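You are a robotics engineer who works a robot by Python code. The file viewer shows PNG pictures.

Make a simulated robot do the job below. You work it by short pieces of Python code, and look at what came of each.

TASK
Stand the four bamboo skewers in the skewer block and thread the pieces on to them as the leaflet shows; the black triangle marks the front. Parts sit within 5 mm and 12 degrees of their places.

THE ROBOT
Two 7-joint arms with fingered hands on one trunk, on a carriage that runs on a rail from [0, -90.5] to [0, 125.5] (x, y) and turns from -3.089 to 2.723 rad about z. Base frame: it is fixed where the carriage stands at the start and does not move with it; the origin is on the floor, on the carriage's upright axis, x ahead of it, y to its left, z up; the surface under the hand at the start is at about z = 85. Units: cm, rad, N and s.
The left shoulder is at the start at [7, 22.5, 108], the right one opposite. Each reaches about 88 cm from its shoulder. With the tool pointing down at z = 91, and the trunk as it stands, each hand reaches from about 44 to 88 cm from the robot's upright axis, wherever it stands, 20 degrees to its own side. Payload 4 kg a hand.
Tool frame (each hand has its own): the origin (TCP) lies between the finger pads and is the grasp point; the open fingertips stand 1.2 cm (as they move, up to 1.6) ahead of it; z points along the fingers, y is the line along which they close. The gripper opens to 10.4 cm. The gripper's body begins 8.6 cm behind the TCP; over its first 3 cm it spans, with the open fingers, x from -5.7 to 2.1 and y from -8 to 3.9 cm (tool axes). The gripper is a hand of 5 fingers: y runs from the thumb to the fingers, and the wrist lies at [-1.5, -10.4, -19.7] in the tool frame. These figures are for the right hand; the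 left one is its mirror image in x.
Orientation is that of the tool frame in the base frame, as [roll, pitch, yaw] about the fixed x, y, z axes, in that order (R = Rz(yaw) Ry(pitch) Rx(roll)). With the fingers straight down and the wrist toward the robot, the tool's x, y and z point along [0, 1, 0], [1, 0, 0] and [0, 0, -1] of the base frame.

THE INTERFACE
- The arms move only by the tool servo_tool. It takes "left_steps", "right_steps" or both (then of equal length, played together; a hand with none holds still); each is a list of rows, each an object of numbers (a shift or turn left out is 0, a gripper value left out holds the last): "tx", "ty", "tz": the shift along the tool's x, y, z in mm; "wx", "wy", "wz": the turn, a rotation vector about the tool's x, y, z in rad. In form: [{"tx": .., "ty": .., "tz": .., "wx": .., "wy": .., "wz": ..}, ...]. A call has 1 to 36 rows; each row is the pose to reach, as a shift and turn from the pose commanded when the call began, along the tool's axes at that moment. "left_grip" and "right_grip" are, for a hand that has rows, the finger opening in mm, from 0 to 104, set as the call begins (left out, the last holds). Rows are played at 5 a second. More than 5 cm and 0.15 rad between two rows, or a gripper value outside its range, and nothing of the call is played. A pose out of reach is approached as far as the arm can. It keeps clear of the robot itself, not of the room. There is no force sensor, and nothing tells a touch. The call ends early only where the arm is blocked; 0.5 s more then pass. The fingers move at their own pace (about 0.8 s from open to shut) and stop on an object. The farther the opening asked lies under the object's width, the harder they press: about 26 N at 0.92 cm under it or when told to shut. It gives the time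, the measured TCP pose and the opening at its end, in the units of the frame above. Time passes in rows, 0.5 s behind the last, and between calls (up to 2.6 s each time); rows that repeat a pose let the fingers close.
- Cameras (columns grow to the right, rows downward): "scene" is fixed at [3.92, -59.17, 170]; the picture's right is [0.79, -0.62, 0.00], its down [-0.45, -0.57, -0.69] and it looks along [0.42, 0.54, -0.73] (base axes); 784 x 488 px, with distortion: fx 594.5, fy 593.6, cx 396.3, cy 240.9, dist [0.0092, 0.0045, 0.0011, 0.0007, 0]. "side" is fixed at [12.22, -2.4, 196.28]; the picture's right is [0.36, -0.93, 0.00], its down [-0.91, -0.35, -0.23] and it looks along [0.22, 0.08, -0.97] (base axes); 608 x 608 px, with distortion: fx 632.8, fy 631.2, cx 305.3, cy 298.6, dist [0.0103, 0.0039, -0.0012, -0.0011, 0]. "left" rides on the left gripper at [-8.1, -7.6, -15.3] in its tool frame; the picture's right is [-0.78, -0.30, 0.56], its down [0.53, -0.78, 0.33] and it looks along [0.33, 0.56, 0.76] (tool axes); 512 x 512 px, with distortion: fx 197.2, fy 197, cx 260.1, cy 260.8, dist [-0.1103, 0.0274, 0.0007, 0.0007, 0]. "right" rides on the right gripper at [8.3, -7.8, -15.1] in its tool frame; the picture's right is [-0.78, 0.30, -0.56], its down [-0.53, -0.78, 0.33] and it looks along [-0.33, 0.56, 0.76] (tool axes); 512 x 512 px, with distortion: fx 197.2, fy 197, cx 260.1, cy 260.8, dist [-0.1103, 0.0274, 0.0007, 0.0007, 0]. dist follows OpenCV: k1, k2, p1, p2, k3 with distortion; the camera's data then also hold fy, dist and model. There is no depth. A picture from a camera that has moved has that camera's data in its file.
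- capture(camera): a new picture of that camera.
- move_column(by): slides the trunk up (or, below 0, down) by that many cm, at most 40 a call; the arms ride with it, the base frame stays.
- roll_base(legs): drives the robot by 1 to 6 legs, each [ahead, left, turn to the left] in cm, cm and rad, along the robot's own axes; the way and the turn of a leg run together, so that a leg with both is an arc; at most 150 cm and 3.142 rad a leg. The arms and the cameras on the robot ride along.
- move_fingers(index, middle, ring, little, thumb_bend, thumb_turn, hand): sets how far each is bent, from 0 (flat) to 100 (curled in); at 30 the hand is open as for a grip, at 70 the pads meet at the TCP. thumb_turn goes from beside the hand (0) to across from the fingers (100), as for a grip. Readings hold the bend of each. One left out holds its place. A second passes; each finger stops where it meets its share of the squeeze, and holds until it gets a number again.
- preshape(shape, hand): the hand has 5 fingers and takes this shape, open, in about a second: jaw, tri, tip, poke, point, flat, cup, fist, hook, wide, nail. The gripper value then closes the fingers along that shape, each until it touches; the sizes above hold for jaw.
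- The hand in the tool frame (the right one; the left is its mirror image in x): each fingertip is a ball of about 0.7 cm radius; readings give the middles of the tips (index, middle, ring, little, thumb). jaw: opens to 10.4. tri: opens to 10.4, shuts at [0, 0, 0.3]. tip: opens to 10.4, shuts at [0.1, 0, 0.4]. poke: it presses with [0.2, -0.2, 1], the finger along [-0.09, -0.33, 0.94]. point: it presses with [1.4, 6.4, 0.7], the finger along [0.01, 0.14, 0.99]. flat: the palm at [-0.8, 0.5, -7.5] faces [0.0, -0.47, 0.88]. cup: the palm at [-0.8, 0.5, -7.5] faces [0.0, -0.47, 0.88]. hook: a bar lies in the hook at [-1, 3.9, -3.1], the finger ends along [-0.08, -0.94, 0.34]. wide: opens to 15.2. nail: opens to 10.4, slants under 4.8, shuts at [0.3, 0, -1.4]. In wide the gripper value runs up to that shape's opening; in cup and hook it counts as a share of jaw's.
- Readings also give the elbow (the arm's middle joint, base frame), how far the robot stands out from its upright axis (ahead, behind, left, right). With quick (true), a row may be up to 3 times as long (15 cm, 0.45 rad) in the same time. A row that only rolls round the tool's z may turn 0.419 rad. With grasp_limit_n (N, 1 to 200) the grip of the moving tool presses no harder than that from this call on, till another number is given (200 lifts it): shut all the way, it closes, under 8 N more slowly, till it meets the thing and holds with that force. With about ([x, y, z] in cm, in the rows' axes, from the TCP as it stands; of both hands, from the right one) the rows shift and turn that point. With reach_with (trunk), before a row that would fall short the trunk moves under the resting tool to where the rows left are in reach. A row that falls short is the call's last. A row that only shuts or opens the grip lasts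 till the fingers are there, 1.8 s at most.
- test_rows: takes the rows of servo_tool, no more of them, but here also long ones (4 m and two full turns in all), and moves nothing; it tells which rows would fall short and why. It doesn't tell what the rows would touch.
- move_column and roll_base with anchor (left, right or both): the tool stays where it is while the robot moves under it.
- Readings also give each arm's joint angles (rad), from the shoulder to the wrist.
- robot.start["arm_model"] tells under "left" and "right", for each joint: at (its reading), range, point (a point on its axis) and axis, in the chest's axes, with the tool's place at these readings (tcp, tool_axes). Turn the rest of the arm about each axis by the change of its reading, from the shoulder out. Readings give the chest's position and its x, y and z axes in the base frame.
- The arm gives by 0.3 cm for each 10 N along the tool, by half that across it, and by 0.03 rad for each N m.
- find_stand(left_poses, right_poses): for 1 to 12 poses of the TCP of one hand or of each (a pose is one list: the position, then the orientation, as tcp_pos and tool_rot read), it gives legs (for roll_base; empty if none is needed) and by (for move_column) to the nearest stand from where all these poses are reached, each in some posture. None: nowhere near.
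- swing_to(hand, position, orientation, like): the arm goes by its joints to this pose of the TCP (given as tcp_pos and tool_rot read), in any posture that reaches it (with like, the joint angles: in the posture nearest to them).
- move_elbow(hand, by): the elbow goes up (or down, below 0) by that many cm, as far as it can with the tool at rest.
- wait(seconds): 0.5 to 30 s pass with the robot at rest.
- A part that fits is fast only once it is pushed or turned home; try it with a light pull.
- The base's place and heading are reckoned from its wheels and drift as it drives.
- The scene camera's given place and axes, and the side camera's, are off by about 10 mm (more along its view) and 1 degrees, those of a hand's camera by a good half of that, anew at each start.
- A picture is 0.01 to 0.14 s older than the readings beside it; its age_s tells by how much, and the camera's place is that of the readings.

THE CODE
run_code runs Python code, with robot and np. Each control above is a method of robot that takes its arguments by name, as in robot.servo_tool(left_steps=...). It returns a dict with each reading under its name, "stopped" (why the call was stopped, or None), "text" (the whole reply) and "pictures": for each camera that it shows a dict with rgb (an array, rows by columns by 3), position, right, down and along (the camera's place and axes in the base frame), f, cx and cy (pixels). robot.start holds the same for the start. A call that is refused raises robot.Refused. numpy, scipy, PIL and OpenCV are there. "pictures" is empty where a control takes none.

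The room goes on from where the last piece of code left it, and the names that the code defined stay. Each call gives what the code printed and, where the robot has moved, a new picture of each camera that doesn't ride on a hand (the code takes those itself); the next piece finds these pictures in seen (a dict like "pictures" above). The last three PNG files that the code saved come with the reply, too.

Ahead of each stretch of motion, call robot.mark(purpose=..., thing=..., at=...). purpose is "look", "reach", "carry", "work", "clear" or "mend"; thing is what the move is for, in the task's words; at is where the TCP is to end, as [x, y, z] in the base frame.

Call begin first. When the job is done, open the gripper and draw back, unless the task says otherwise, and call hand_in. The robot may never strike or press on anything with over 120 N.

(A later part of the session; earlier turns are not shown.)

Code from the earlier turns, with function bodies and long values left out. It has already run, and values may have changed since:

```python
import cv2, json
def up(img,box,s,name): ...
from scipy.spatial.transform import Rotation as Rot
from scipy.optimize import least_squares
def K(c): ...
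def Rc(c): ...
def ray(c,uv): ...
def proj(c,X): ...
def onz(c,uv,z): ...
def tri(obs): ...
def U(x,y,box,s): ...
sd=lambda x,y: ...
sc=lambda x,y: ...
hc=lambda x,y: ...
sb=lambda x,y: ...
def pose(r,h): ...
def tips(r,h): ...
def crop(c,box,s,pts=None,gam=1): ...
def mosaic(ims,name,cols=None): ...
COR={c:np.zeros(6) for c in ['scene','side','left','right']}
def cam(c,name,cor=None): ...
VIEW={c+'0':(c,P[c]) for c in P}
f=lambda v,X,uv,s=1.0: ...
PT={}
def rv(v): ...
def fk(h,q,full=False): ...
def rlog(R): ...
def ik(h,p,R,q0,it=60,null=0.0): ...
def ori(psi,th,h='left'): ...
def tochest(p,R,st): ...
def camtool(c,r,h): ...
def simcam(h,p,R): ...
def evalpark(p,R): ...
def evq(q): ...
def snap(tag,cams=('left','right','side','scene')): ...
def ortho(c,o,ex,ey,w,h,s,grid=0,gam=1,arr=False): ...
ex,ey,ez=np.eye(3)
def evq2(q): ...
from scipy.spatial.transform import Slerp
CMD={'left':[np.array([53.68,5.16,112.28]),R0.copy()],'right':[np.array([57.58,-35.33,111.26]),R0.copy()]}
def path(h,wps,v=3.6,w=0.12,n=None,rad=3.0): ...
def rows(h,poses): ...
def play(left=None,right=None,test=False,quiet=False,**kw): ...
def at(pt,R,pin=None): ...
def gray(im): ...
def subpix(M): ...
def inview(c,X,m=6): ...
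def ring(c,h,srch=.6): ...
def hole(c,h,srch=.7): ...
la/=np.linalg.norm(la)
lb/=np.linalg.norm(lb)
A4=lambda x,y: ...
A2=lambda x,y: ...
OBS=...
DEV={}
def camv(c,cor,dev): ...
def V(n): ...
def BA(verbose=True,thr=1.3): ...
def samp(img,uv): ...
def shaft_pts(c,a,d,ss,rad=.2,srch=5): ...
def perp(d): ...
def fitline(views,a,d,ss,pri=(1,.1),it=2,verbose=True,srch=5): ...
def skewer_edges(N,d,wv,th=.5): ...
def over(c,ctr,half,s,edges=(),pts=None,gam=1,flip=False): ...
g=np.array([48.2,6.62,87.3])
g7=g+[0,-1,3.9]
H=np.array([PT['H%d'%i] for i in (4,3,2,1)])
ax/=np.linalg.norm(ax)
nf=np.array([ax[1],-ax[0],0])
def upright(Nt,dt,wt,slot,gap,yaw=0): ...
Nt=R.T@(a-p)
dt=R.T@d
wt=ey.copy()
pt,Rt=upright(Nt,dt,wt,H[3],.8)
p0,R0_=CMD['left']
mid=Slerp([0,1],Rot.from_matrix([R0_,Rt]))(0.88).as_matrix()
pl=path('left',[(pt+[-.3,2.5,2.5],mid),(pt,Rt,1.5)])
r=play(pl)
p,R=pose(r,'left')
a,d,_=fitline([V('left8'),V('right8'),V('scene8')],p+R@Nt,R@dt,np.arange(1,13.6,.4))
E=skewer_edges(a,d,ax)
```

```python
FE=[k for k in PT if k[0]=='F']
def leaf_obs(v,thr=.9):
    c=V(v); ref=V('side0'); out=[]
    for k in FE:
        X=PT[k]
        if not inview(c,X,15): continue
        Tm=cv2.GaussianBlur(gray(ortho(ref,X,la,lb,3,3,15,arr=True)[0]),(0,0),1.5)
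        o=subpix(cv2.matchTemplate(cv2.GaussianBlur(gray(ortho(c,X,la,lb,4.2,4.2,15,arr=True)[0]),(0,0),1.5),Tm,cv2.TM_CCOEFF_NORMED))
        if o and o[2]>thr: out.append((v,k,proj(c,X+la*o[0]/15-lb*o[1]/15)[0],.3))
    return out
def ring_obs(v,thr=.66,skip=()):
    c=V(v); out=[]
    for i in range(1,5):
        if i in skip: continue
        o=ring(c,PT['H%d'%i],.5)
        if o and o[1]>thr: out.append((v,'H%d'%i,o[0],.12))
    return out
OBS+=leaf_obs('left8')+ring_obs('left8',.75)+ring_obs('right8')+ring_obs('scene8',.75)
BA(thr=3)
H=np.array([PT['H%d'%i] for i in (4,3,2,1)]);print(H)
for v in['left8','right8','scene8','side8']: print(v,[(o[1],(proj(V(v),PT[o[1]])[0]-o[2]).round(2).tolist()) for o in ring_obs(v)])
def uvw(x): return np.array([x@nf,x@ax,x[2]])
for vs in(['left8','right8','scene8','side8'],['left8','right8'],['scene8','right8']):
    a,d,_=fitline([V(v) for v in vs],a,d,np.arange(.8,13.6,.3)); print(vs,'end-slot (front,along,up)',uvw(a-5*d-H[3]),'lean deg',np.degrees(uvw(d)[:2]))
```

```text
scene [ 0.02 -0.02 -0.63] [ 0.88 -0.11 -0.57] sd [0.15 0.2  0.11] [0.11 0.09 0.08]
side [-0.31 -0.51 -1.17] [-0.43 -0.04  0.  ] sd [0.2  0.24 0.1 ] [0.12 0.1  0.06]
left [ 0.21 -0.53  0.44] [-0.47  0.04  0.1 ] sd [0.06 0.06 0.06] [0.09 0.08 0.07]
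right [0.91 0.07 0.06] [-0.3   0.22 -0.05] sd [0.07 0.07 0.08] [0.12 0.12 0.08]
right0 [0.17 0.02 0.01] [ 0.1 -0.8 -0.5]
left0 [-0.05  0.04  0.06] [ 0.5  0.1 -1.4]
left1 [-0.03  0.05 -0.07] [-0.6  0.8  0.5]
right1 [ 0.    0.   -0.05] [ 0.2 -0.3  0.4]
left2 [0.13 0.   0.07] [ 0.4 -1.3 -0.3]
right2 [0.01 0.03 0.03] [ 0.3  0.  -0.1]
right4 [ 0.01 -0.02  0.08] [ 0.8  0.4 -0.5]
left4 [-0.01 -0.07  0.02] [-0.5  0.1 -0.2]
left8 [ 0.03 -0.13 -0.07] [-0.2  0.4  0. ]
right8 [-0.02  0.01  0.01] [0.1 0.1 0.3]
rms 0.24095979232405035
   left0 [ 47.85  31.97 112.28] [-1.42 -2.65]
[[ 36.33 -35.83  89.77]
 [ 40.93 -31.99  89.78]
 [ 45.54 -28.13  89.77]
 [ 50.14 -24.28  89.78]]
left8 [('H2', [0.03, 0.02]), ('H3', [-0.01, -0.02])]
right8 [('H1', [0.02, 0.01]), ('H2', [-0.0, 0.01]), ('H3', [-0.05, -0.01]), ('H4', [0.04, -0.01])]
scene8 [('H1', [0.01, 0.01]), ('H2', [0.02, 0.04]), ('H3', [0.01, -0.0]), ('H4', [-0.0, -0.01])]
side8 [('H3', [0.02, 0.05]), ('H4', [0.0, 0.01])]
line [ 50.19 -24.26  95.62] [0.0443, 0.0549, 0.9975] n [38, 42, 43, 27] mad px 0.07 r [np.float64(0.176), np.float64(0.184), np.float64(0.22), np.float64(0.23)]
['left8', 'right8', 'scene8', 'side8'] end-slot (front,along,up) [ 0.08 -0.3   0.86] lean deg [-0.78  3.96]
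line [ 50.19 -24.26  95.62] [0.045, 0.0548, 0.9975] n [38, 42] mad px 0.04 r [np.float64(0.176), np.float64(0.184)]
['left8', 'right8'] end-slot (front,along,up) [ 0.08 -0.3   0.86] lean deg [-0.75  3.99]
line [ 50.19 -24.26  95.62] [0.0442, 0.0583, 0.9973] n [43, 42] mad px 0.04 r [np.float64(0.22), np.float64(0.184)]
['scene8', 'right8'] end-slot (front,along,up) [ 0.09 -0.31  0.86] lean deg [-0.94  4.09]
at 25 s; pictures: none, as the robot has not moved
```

```python
FIX={}
def refine(v,extra=()):
    """fit one hand view to the fixed landmarks"""
    n,c=VIEW[v]; sp=.09; sr=.0015
    if n=='right' and 'right' in FIX:
        c=dict(c); c.update(FIX['right']); VIEW[v]=(n,c); DEV[v]=FIX['dev'].copy(); sp=.04; sr=.0005
    d0=DEV.get(v,np.zeros(6)).copy() if n=='right' else np.zeros(6); DEV[v]=d0
    ob=ring_obs(v,.75 if n=='left' else .66)+(leaf_obs(v) if n=='left' else [])+list(extra)
    if not ob: return 0
    X=np.array([PT[o[1]] for o in ob]);uv=np.array([o[2] for o in ob]);sg=np.array([[o[3]] for o in ob])
    F=lambda x:np.concatenate([((proj(camv(c,COR[n],d0+x),X)-uv)/sg).ravel(),x/np.array([sp]*3+[sr]*3)])
    s=least_squares(F,np.zeros(6),loss='soft_l1',x_scale=[.1]*3+[.001]*3); DEV[v]=d0+s.x; return len(ob)
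FIX['right']={k:VIEW['right8'][1][k] for k in['position','right','down','along']}; FIX['dev']=DEV['right8'].copy()
NT=[8]
def look(cams=('left','right','side','scene'),ref=True):
    NT[0]+=1; t=str(NT[0]); snap(t,cams)
    if ref:
        for c in('left','right'):
            if c in cams: refine(c+t)
    return t
def rot_between(a,b):
    v=np.cross(a,b); s=np.linalg.norm(v); return rv(v/max(s,1e-12)*np.arctan2(s,a@b))
def moved(pivot,to,dR):
    p,R=CMD['left']; return to+dR@(p-pivot),dR@R
def meas_sk(t,a,d,slot,show=True):
    a,d,_=fitline([V(c+t) for c in['left','right','scene','side']],a,d,np.arange(.8,13.6,.3))
    print('end-slot (front,along,up)',uvw(a-5*d-slot),'lean deg',np.degrees(uvw(d)[:2]))
    if show:
        E=skewer_edges(a,d,ax)
        mosaic([over(V('right'+t),a-3*d,(22,34),12,E,flip=True),over(V('right'+t),a-3*d,(22,34),12,flip=True),over(V('scene'+t),a-3*d,(12,34),12,E),over(V('scene'+t),a-3*d,(12,34),12)],'a.png')
    return a,d
a,d,_=fitline([V(c+'8') for c in['left','right','scene','side']],a,d,np.arange(.8,13.6,.3))
d2=ez+ax*np.radians(1.5); d2/=np.linalg.norm(d2); end=H[3]+ez*.25
r=play(path('left',[moved(a-5*d,end,rot_between(d,d2))],v=.6,w=.05))
t=look(); a,d=meas_sk(t,end+5*d2,d2,H[3]); print(r['left_fingertips'])
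```

```text
line [ 50.19 -24.26  95.62] [0.0442, 0.0549, 0.9975] n [38, 42, 43, 27] mad px 0.07 r [np.float64(0.176), np.float64(0.184), np.float64(0.22), np.float64(0.23)]
t 25.9 left n 3 at [ 49.93 -24.05  94.38] err [-0.04  0.03  0.02] mrad [-2. -5.  0.] open 0.37 q [ 0.04  0.3  -0.78  1.88 -0.54 -0.97  2.02]
line [ 50.27 -24.32  95.03] [0.02, 0.0221, 0.9996] n [39, 43, 43, 27] mad px 0.08 r [np.float64(0.175), np.float64(0.185), np.float64(0.216), np.float64(0.234)]
end-slot (front,along,up) [ 0.13 -0.08  0.25] lean deg [-0.23  1.69]
[[-0.14, 0.91, 0.42], [0.89, -0.23, -5.81], [2.55, -0.41, -6.59], [3.68, -0.48, -7.1], [-0.12, -1.06, 0.29]]
at 26 s; pictures: scene, side, a.png
```

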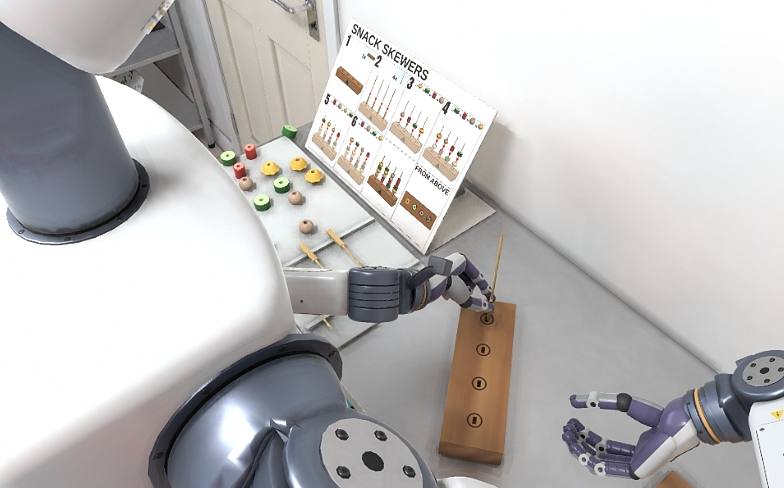

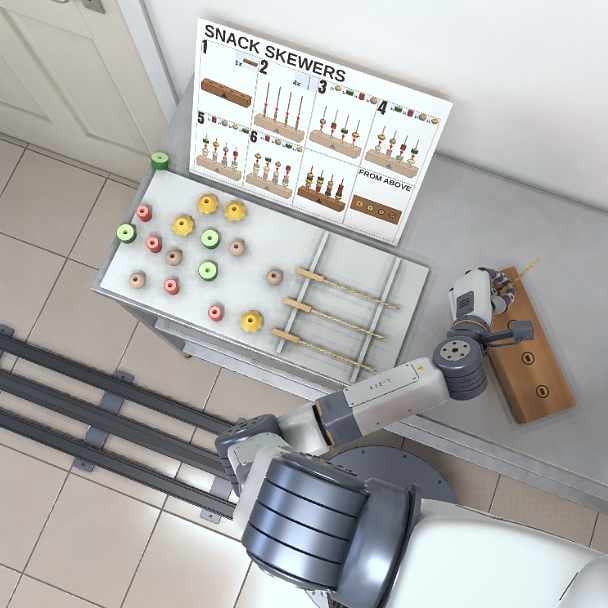

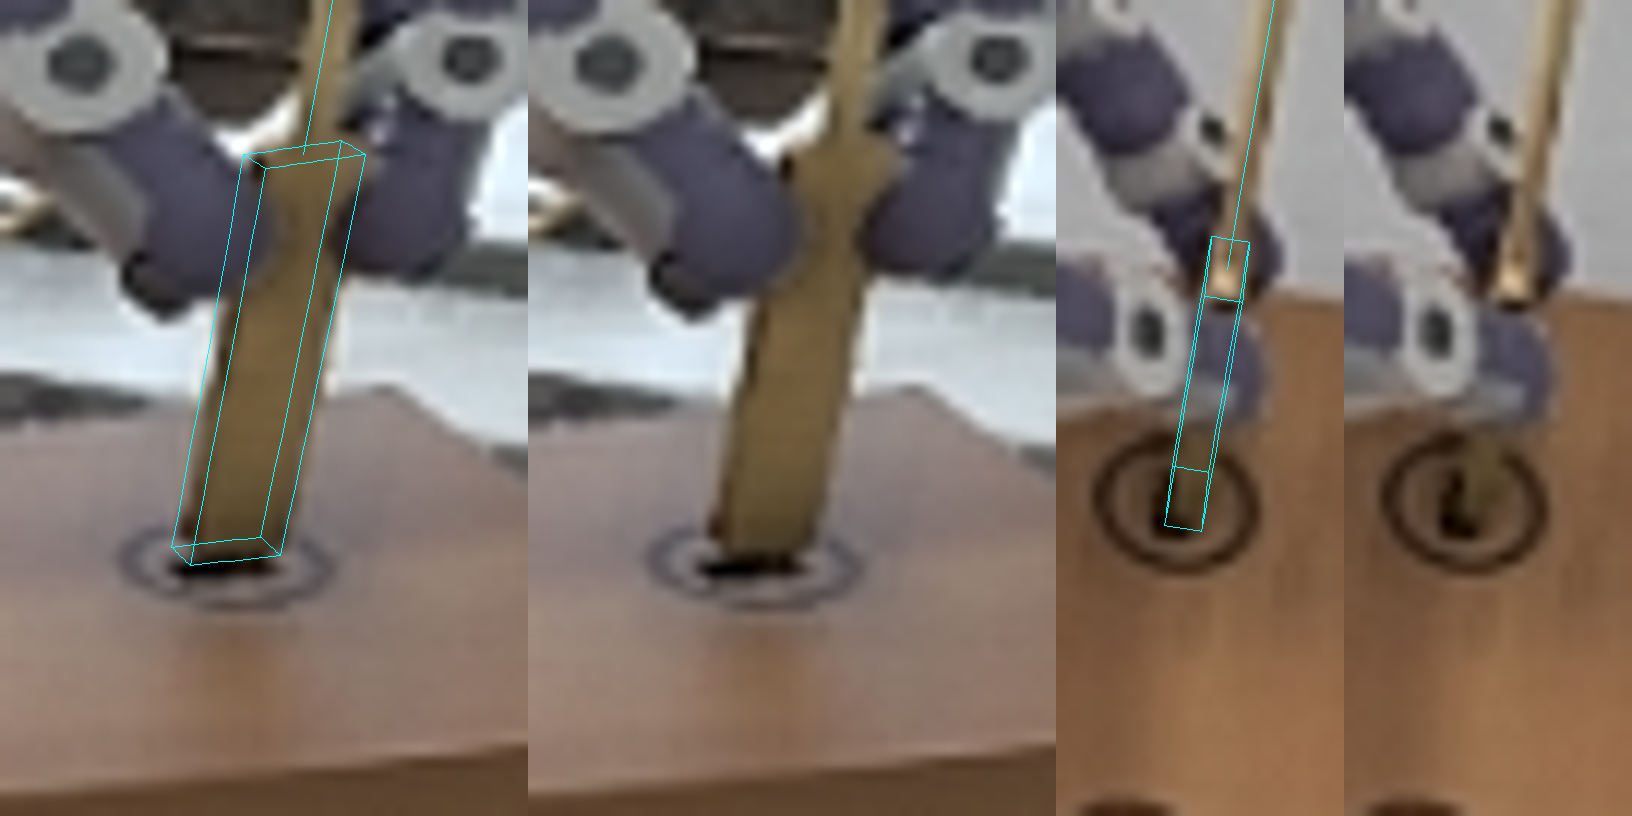

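```python
end=H[3]+ez*.13
m=moved(a-5*d,end,np.eye(3))
r=play([m,m])
t=look(); a,d=meas_sk(t,end+5*d,d,H[3])
```

```text
t 26.4 left n 2 at [ 50.02 -24.09  94.34] err [ 0.08 -0.16  0.1 ] mrad [-2. -5.  0.] open 0.36 q [ 0.04  0.3  -0.78  1.89 -0.54 -0.97  2.03]
line [ 50.22 -24.15  94.91] [-0.0042, -0.0052, 1.0] n [38, 43, 43, 25] mad px 0.07 r [np.float64(0.176), np.float64(0.193), np.float64(0.215), np.float64(0.23)]
end-slot (front,along,up) [-0.06  0.17  0.13] lean deg [ 0.07 -0.37]
at 26 s; pictures: scene, side, a.png
```

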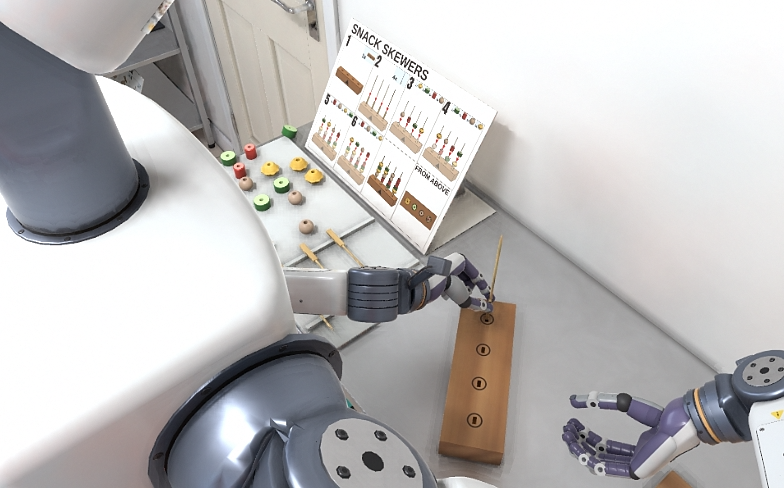

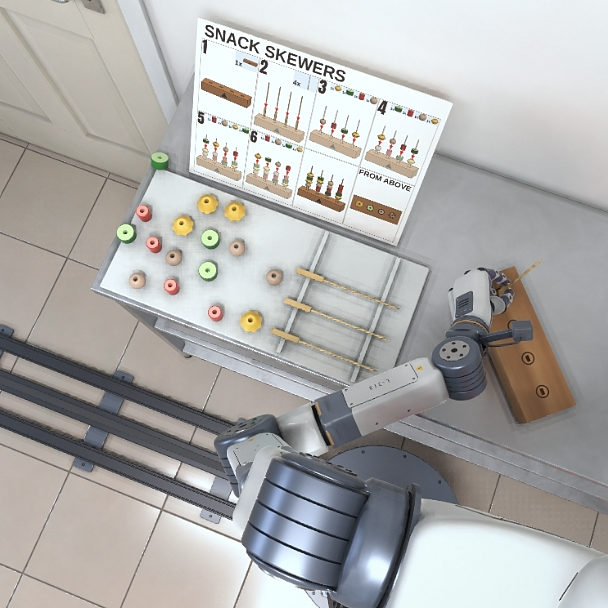

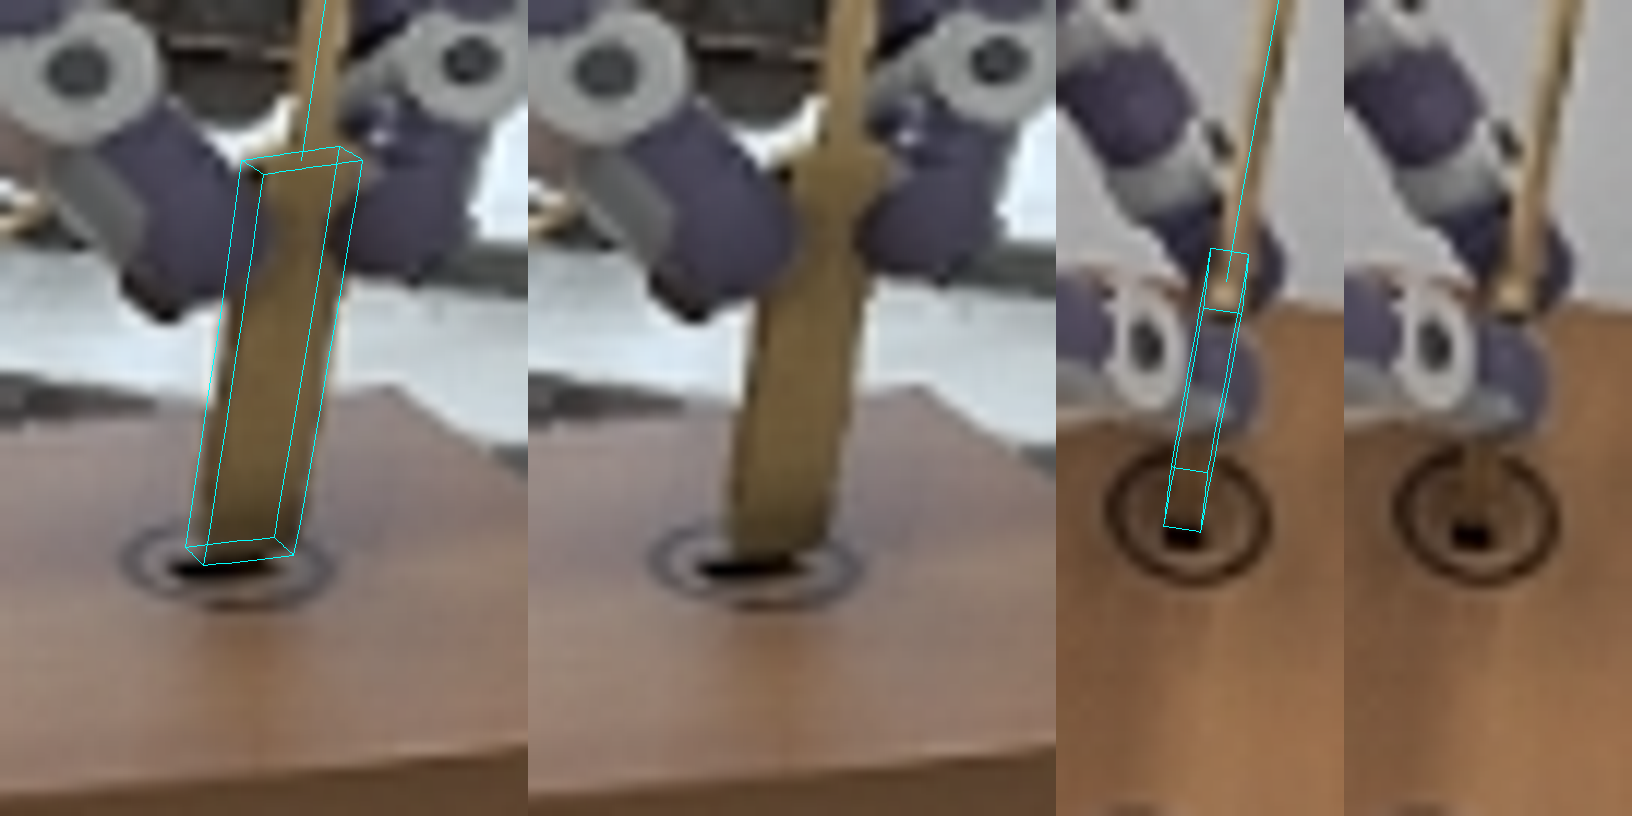

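```python
print(r['left_fingertips'],r['left_bend'])
for k in range(4):
    t=look(); a,d=meas_sk(t,a,d,H[3],show=False)
mosaic([over(V('left%d'%k),H[3]+ez*4.5,30,10,gam=.7) for k in (8,9,10,int(t))],'a.png',2)
```

```text
[[-0.14, 0.91, 0.42], [0.89, -0.23, -5.81], [2.55, -0.41, -6.59], [3.68, -0.48, -7.1], [-0.01, -1.01, 0.26]] [67.0, 100.0, 100.0, 100.0, 68.0, 100.0]
line [ 50.21 -24.15  94.91] [-0.004, -0.0051, 1.0] n [38, 43, 43, 25] mad px 0.07 r [np.float64(0.176), np.float64(0.196), np.float64(0.215), np.float64(0.231)]
end-slot (front,along,up) [-0.06  0.17  0.13] lean deg [ 0.08 -0.36]
line [ 50.21 -24.15  94.91] [-0.0038, -0.0053, 1.0] n [38, 43, 43, 25] mad px 0.07 r [np.float64(0.175), np.float64(0.196), np.float64(0.215), np.float64(0.231)]
end-slot (front,along,up) [-0.06  0.17  0.13] lean deg [ 0.09 -0.36]
line [ 50.22 -24.15  94.91] [-0.0044, -0.0052, 1.0] n [38, 43, 43, 25] mad px 0.07 r [np.float64(0.176), np.float64(0.196), np.float64(0.216), np.float64(0.231)]
end-slot (front,along,up) [-0.06  0.17  0.13] lean deg [ 0.07 -0.38]
line [ 50.22 -24.15  94.91] [-0.0041, -0.0053, 1.0] n [38, 43, 43, 25] mad px 0.07 r [np.float64(0.176), np.float64(0.196), np.float64(0.216), np.float64(0.231)]
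end-slot (front,along,up) [-0.06  0.17  0.13] lean deg [ 0.08 -0.38]
at 26 s; pictures: a.png
```

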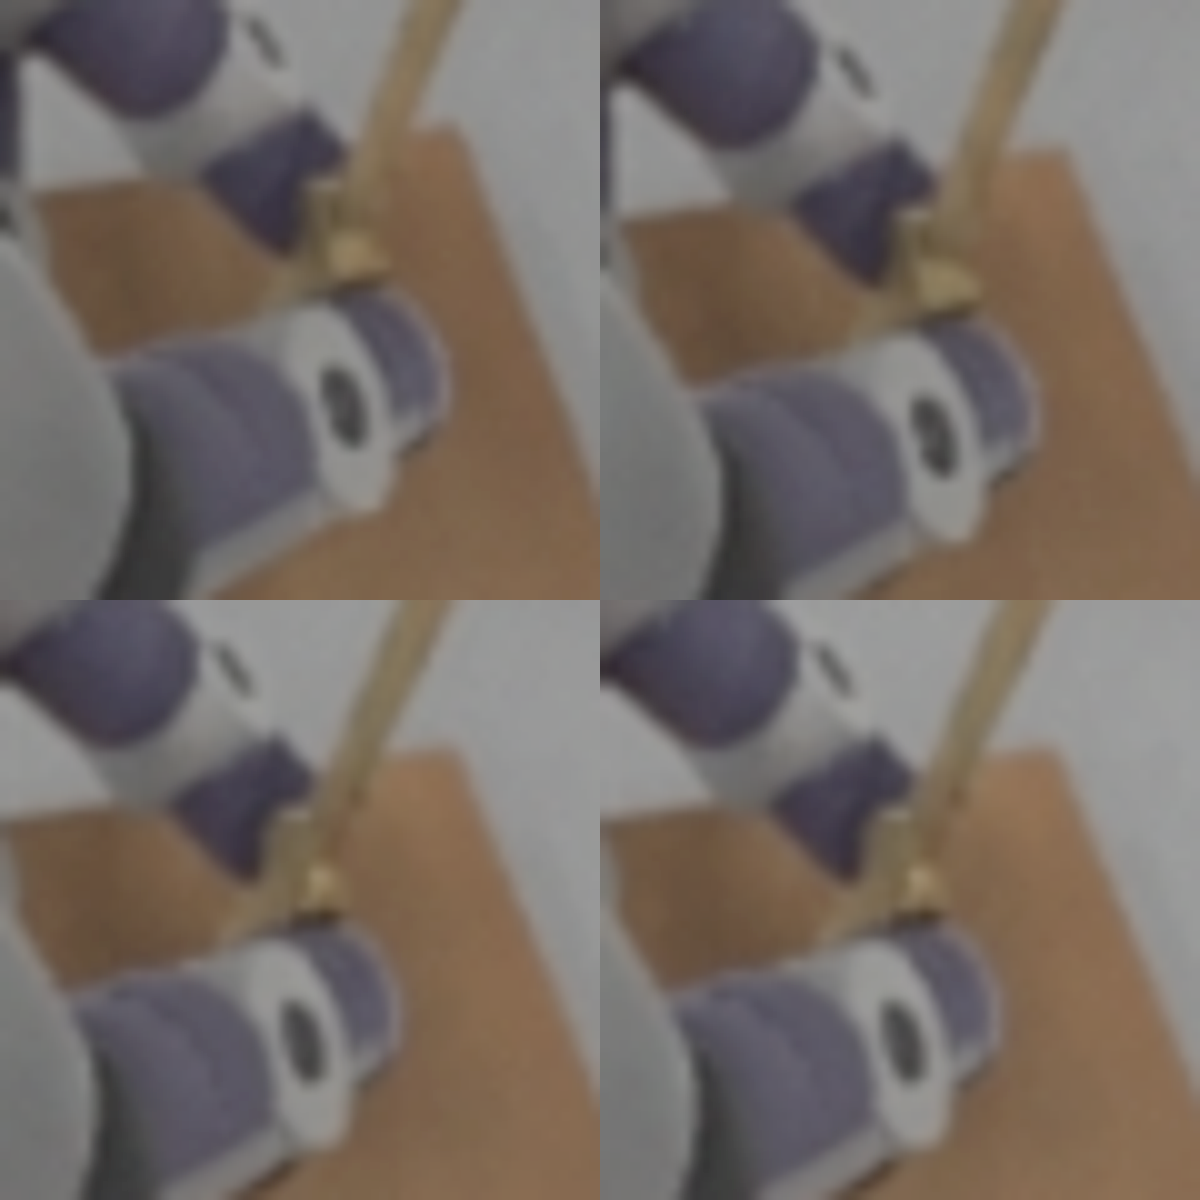

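```python
def tip_s(t,a,d,L=15):
    """where the point lies along the fitted axis, from the right and left cameras"""
    out=[]
    for v in('right'+t,'left'+t):
        c=V(v); ss=np.arange(L-2.5,L+1.5,.02); X=a+ss[:,None]*d
        if not inview(c,X[-1],2): out.append(np.nan); continue
        uv=proj(c,X); tt=uv[-1]-uv[0]; tt/=np.linalg.norm(tt); n=np.array([-tt[1],tt[0]])
        def Y(o): pr=samp(c['rgb'],uv+n*o); return (pr[:,0]-pr[:,2])/(pr[:,0]+pr[:,2]+20)
        y=Y(0); bg=np.median(y[-25:]); pk=np.median(y[:40]); k=np.nonzero(y>bg+.35*(pk-bg))[0]
        out.append(ss[k[k<len(ss)-25].max()]-L)
    return np.array(out)
print('tip',tip_s(t,a,d))
end=H[3]+ez*.13
m=moved(a-5*d,end,np.eye(3))
r=play([m]); print(r['left_fingertips'][0::4])
t=look(); a,d=meas_sk(t,end+5*d,d,H[3]); print('tip',tip_s(t,a,d))
e=uvw(a-5*d-H[3])
if max(abs(e[:2]))<.06:
    robot.mark(purpose='work',thing='bamboo skewer into the skewer block',at=list((CMD['left'][0]-ez*3.2).round(1)))
    end=H[3]-ez*.35; r=play(path('left',[moved(a-5*d,end,np.eye(3))],v=.25)); print(r['left_fingertips'][0::4])
    t=look(); a,d=meas_sk(t,end+5*d,d,H[3]); print('tip',tip_s(t,a,d))
```

```text
tip [-0.02 -0.04]
t 26.9 left n 1 at [ 49.81 -24.14  94.35] err [-0.04 -0.05  0.11] mrad [-2. -4.  2.] open 0.36 q [ 0.03  0.3  -0.78  1.89 -0.55 -0.97  2.03]
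[[-0.14, 0.91, 0.42], [-0.01, -1.01, 0.26]]
line [ 50.09 -24.26  94.91] [-0.0047, -0.0097, 0.9999] n [37, 42, 43, 25] mad px 0.07 r [np.float64(0.176), np.float64(0.191), np.float64(0.213), np.float64(0.236)]
end-slot (front,along,up) [-0.08  0.02  0.13] lean deg [ 0.25 -0.56]
tip [-0.16 -0.08]
at 27 s; pictures: scene, side, a.png
```

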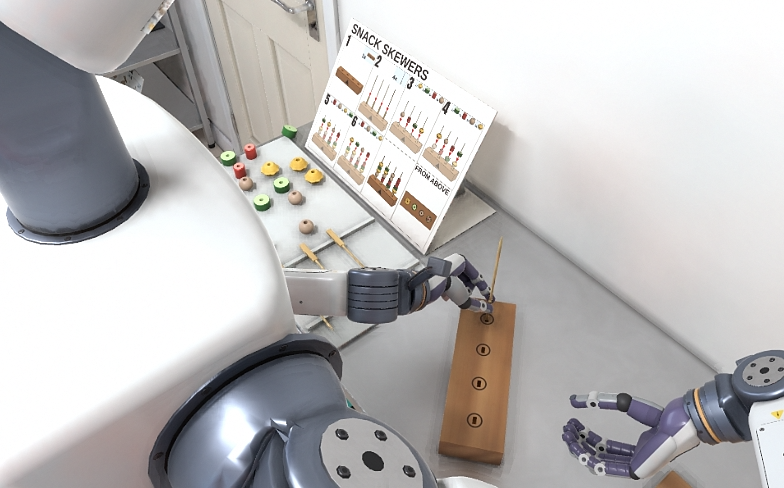

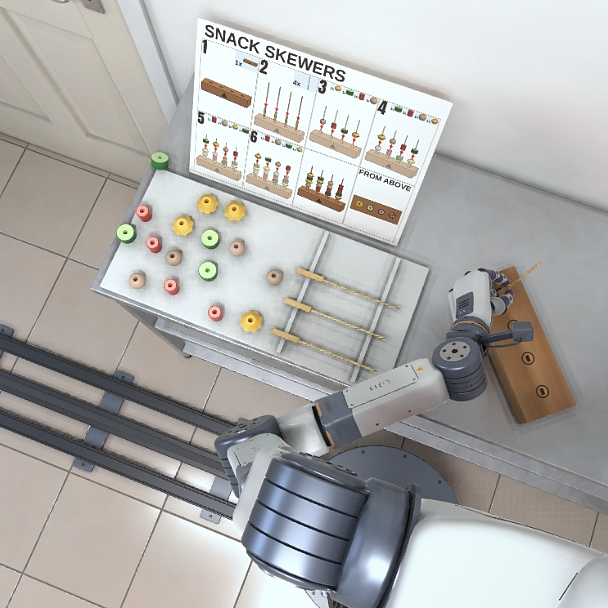

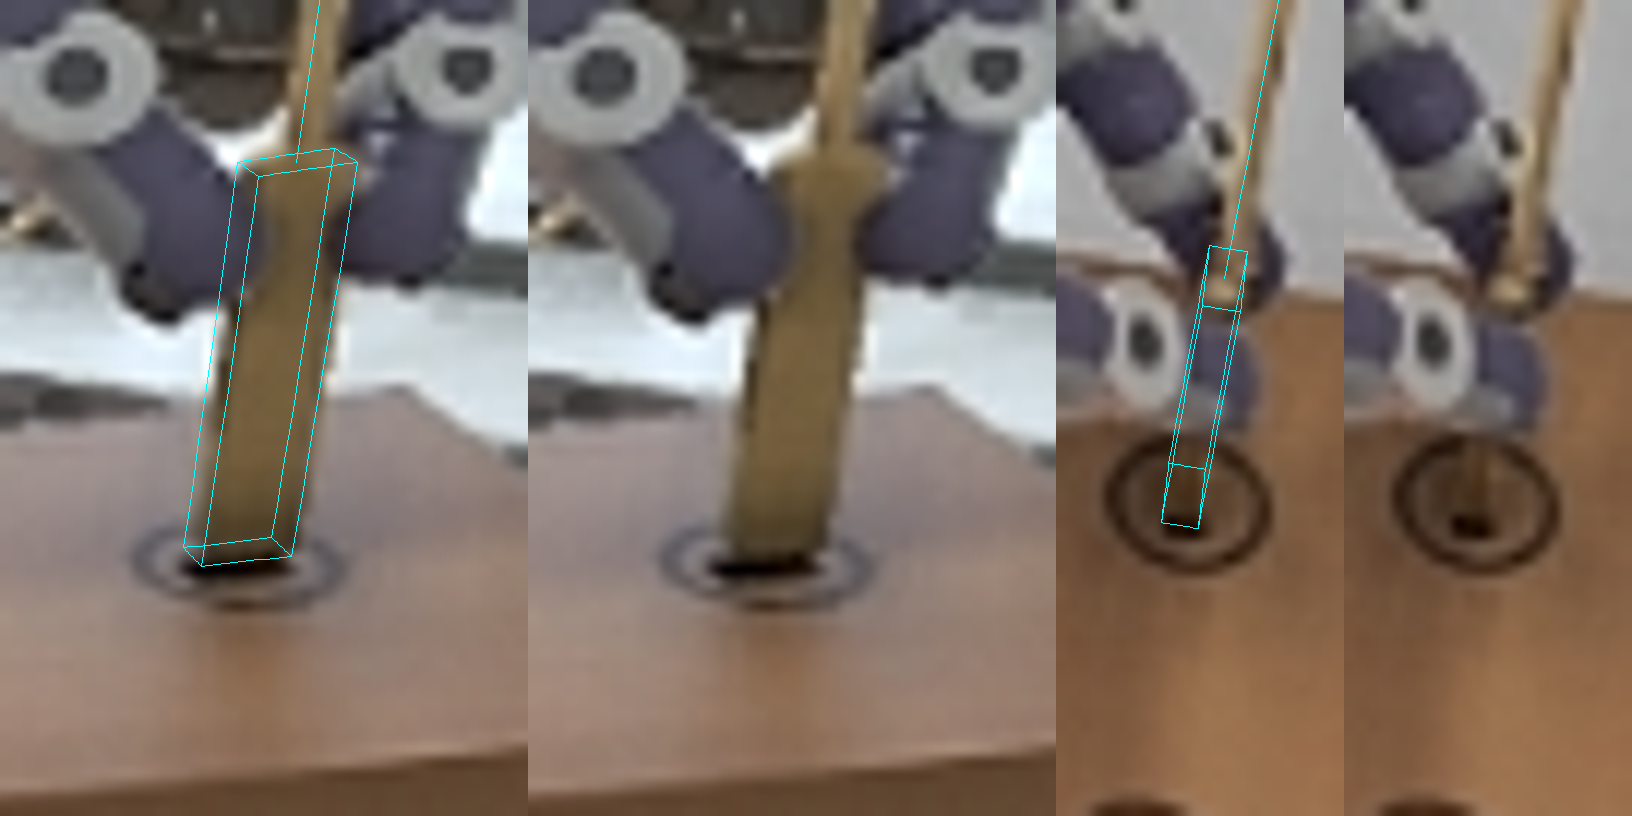

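```python
robot.mark(purpose='work',thing='bamboo skewer into the skewer block',at=list((CMD['left'][0]-ez*3.2).round(1)))
e0=a-5*d
r=play([moved(e0,H[3]+ez*z,np.eye(3)) for z in(.12,-.05,-.22,-.4)]); print(r['left_fingertips'][0::4])
t=look(); a,d=meas_sk(t,H[3]-.4*ez+5*d,d,H[3]); print('tip',tip_s(t,a,d))
```

```text
t 28.3 left n 4 at [ 49.89 -24.1   93.71] err [ 0.    0.06 -0.  ] mrad [-1. -5.  1.] open 0.39 q [ 0.04  0.31 -0.79  1.87 -0.56 -0.96  2.05]
[[-0.14, 0.91, 0.42], [0.08, -1.05, 0.34]]
line [ 50.15 -24.2   94.38] [0.0106, 0.0115, 0.9999] n [37, 42, 43, 23] mad px 0.06 r [np.float64(0.177), np.float64(0.192), np.float64(0.215), np.float64(0.232)]
end-slot (front,along,up) [-0.04 -0.02 -0.4 ] lean deg [-0.12  0.89]
tip [-0.    0.06]
at 28 s; pictures: scene, side, a.png
```

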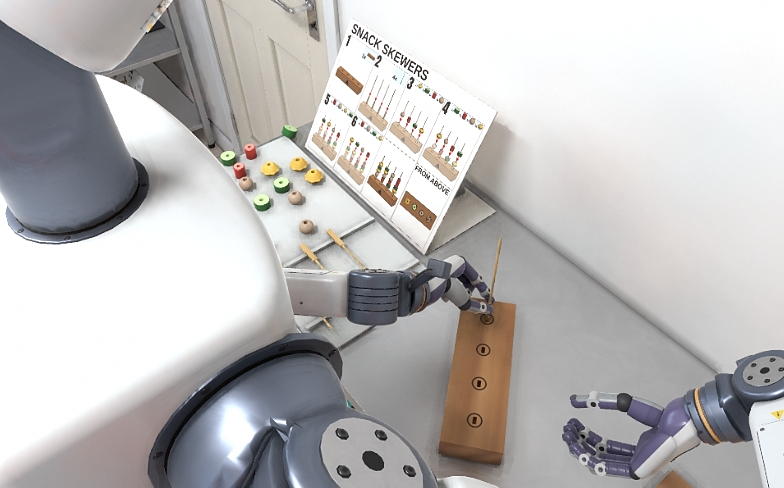

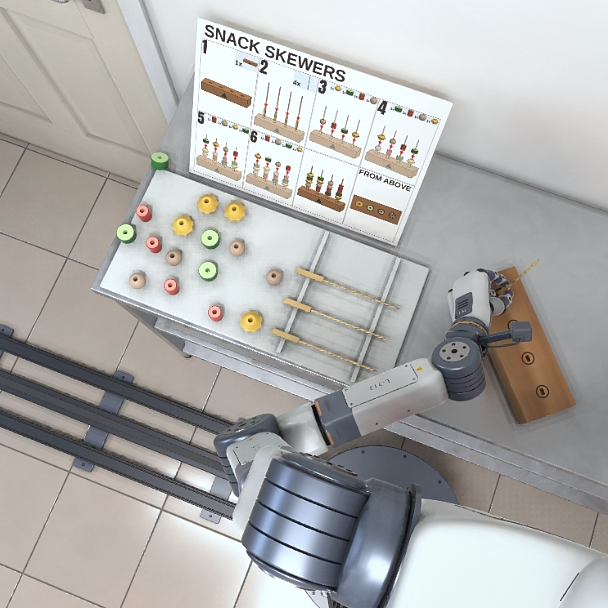

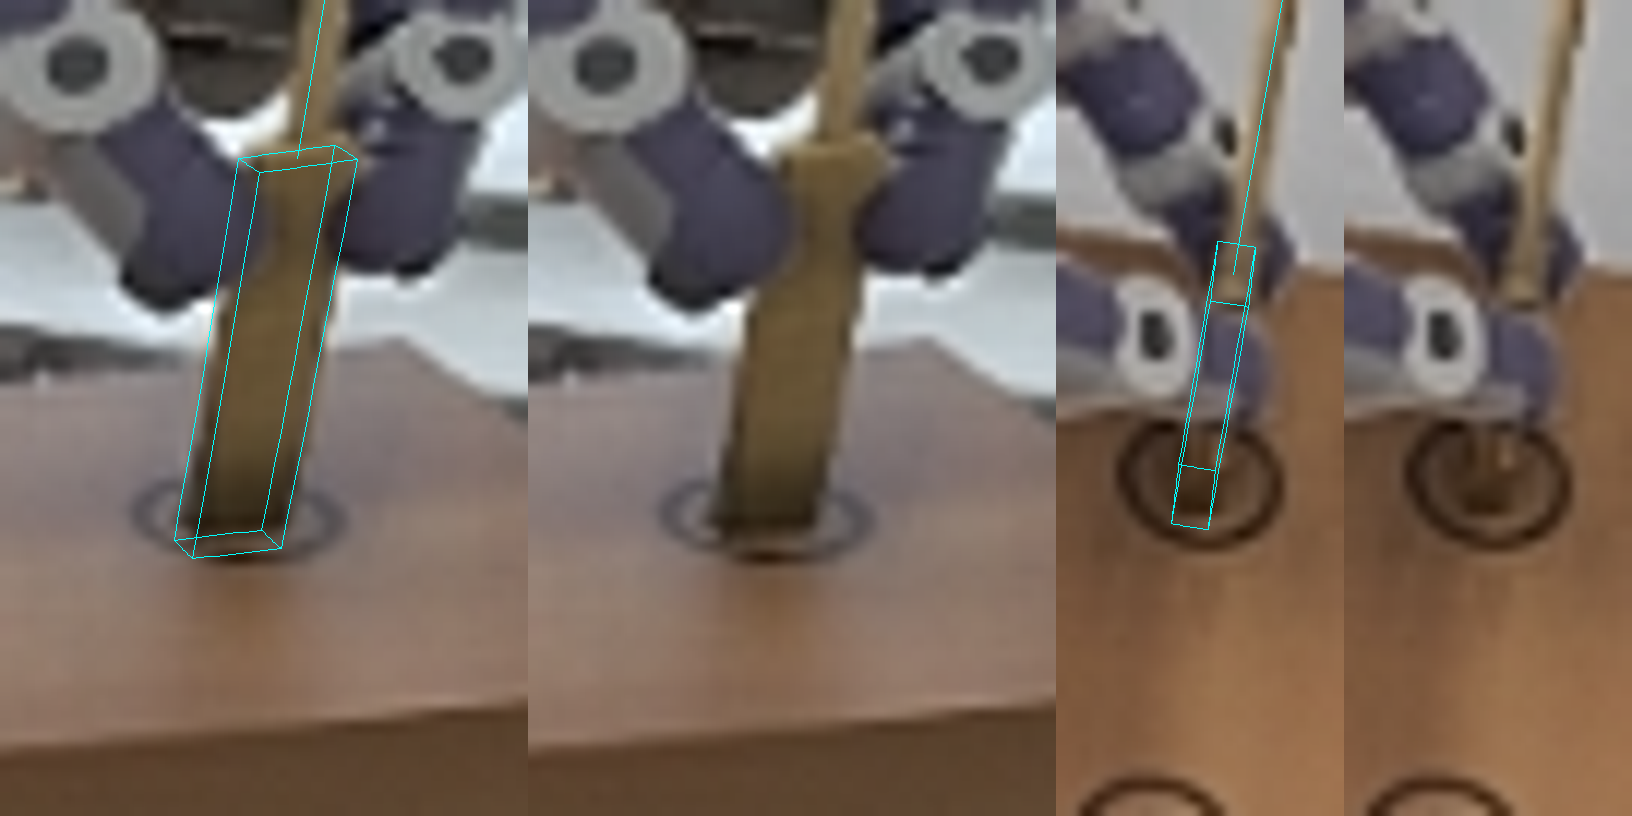

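```python
p,R=CMD['left']; off=-ax*.04+nf*.02
r=play(path('left',[(p+off-ez*2.5,R)],v=.55)); print(r['left_fingertips'][0::4])
t=look(); a,d=meas_sk(t,a-ez*2.5,d,H[3]); print('tip',tip_s(t,a,d))
over(V('right'+t),H[3]+ez*2,(70,50),8,flip=True,gam=.7).save('b.png')
```

```text
t 30.0 left n 7 at [ 49.84 -24.1   91.43] err [-0.03  0.1   0.22] mrad [-2. -4.  0.] open 0.39 q [ 0.02  0.29 -0.79  1.79 -0.6  -0.89  2.09]
[[-0.14, 0.91, 0.42], [0.08, -1.05, 0.34]]
line [ 50.13 -24.3   91.88] [0.0075, -0.0098, 0.9999] n [31, 37, 38, 17] mad px 0.07 r [np.float64(0.177), np.float64(0.215), np.float64(0.208), np.float64(0.238)]
end-slot (front,along,up) [-0.06 -0.02 -2.9 ] lean deg [ 0.71 -0.03]
tip [0.1  0.06]
at 30 s; pictures: scene, side, a.png, b.png
```

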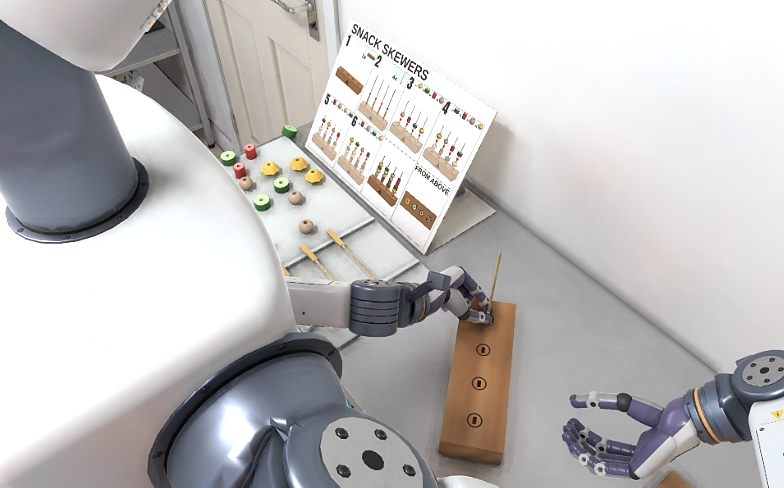

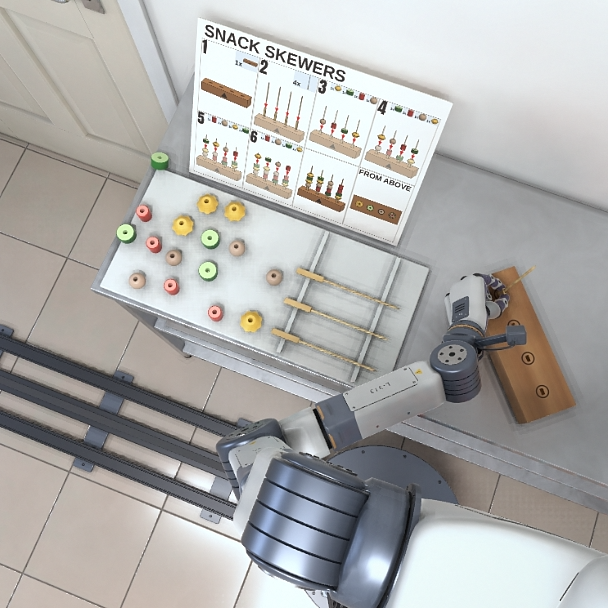

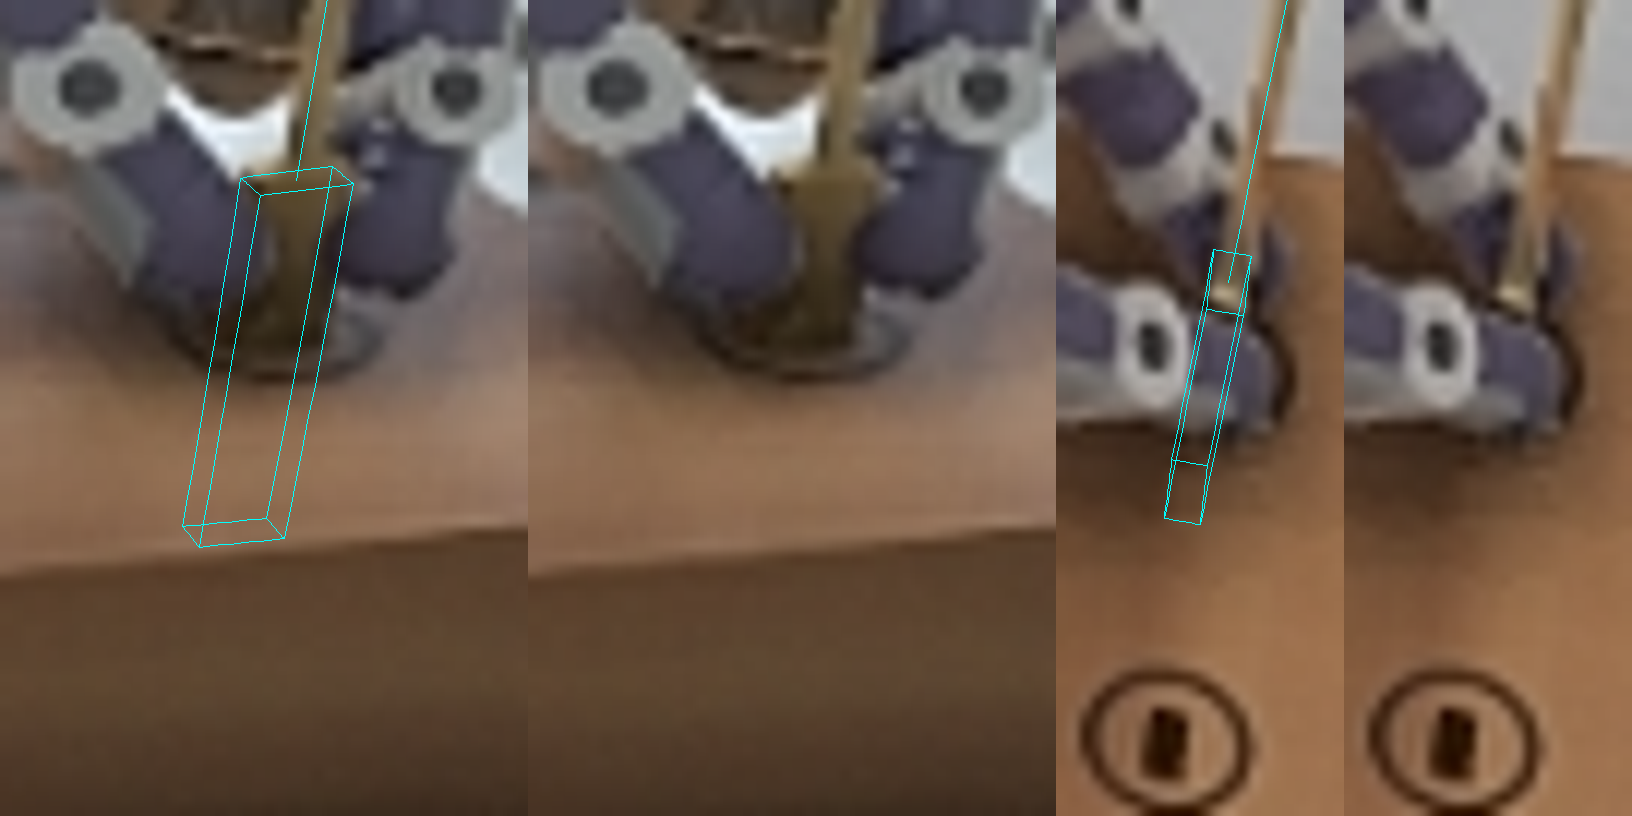

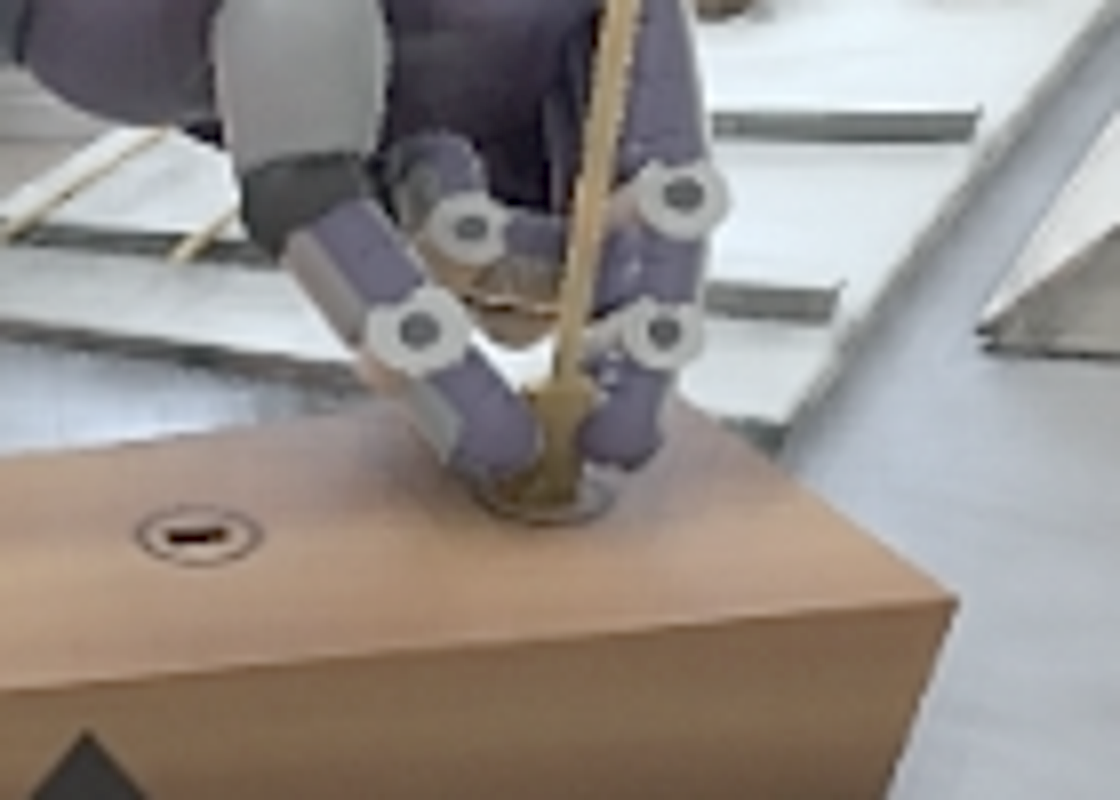

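```python
L0=PT['L2']; la=(PT['L1']-PT['L2']);la/=np.linalg.norm(la); lb=PT['L3']-PT['L1']; lb-=la*(lb@la); lb/=np.linalg.norm(lb)
ortho(V('left4'),L0+la*36.3+lb*17.5,la,lb,11,10,110,gam=.8).save('a.png')
ortho(V('right0'),L0+la*26+lb*17.5,la,lb,11,10,110).save('b.png')
ortho(V('left0'),L0+la*16+lb*7.5,la,lb,31,13,50,gam=.7).save('c.png')
```

```text
at 30 s; pictures: a.png, b.png, c.png
```

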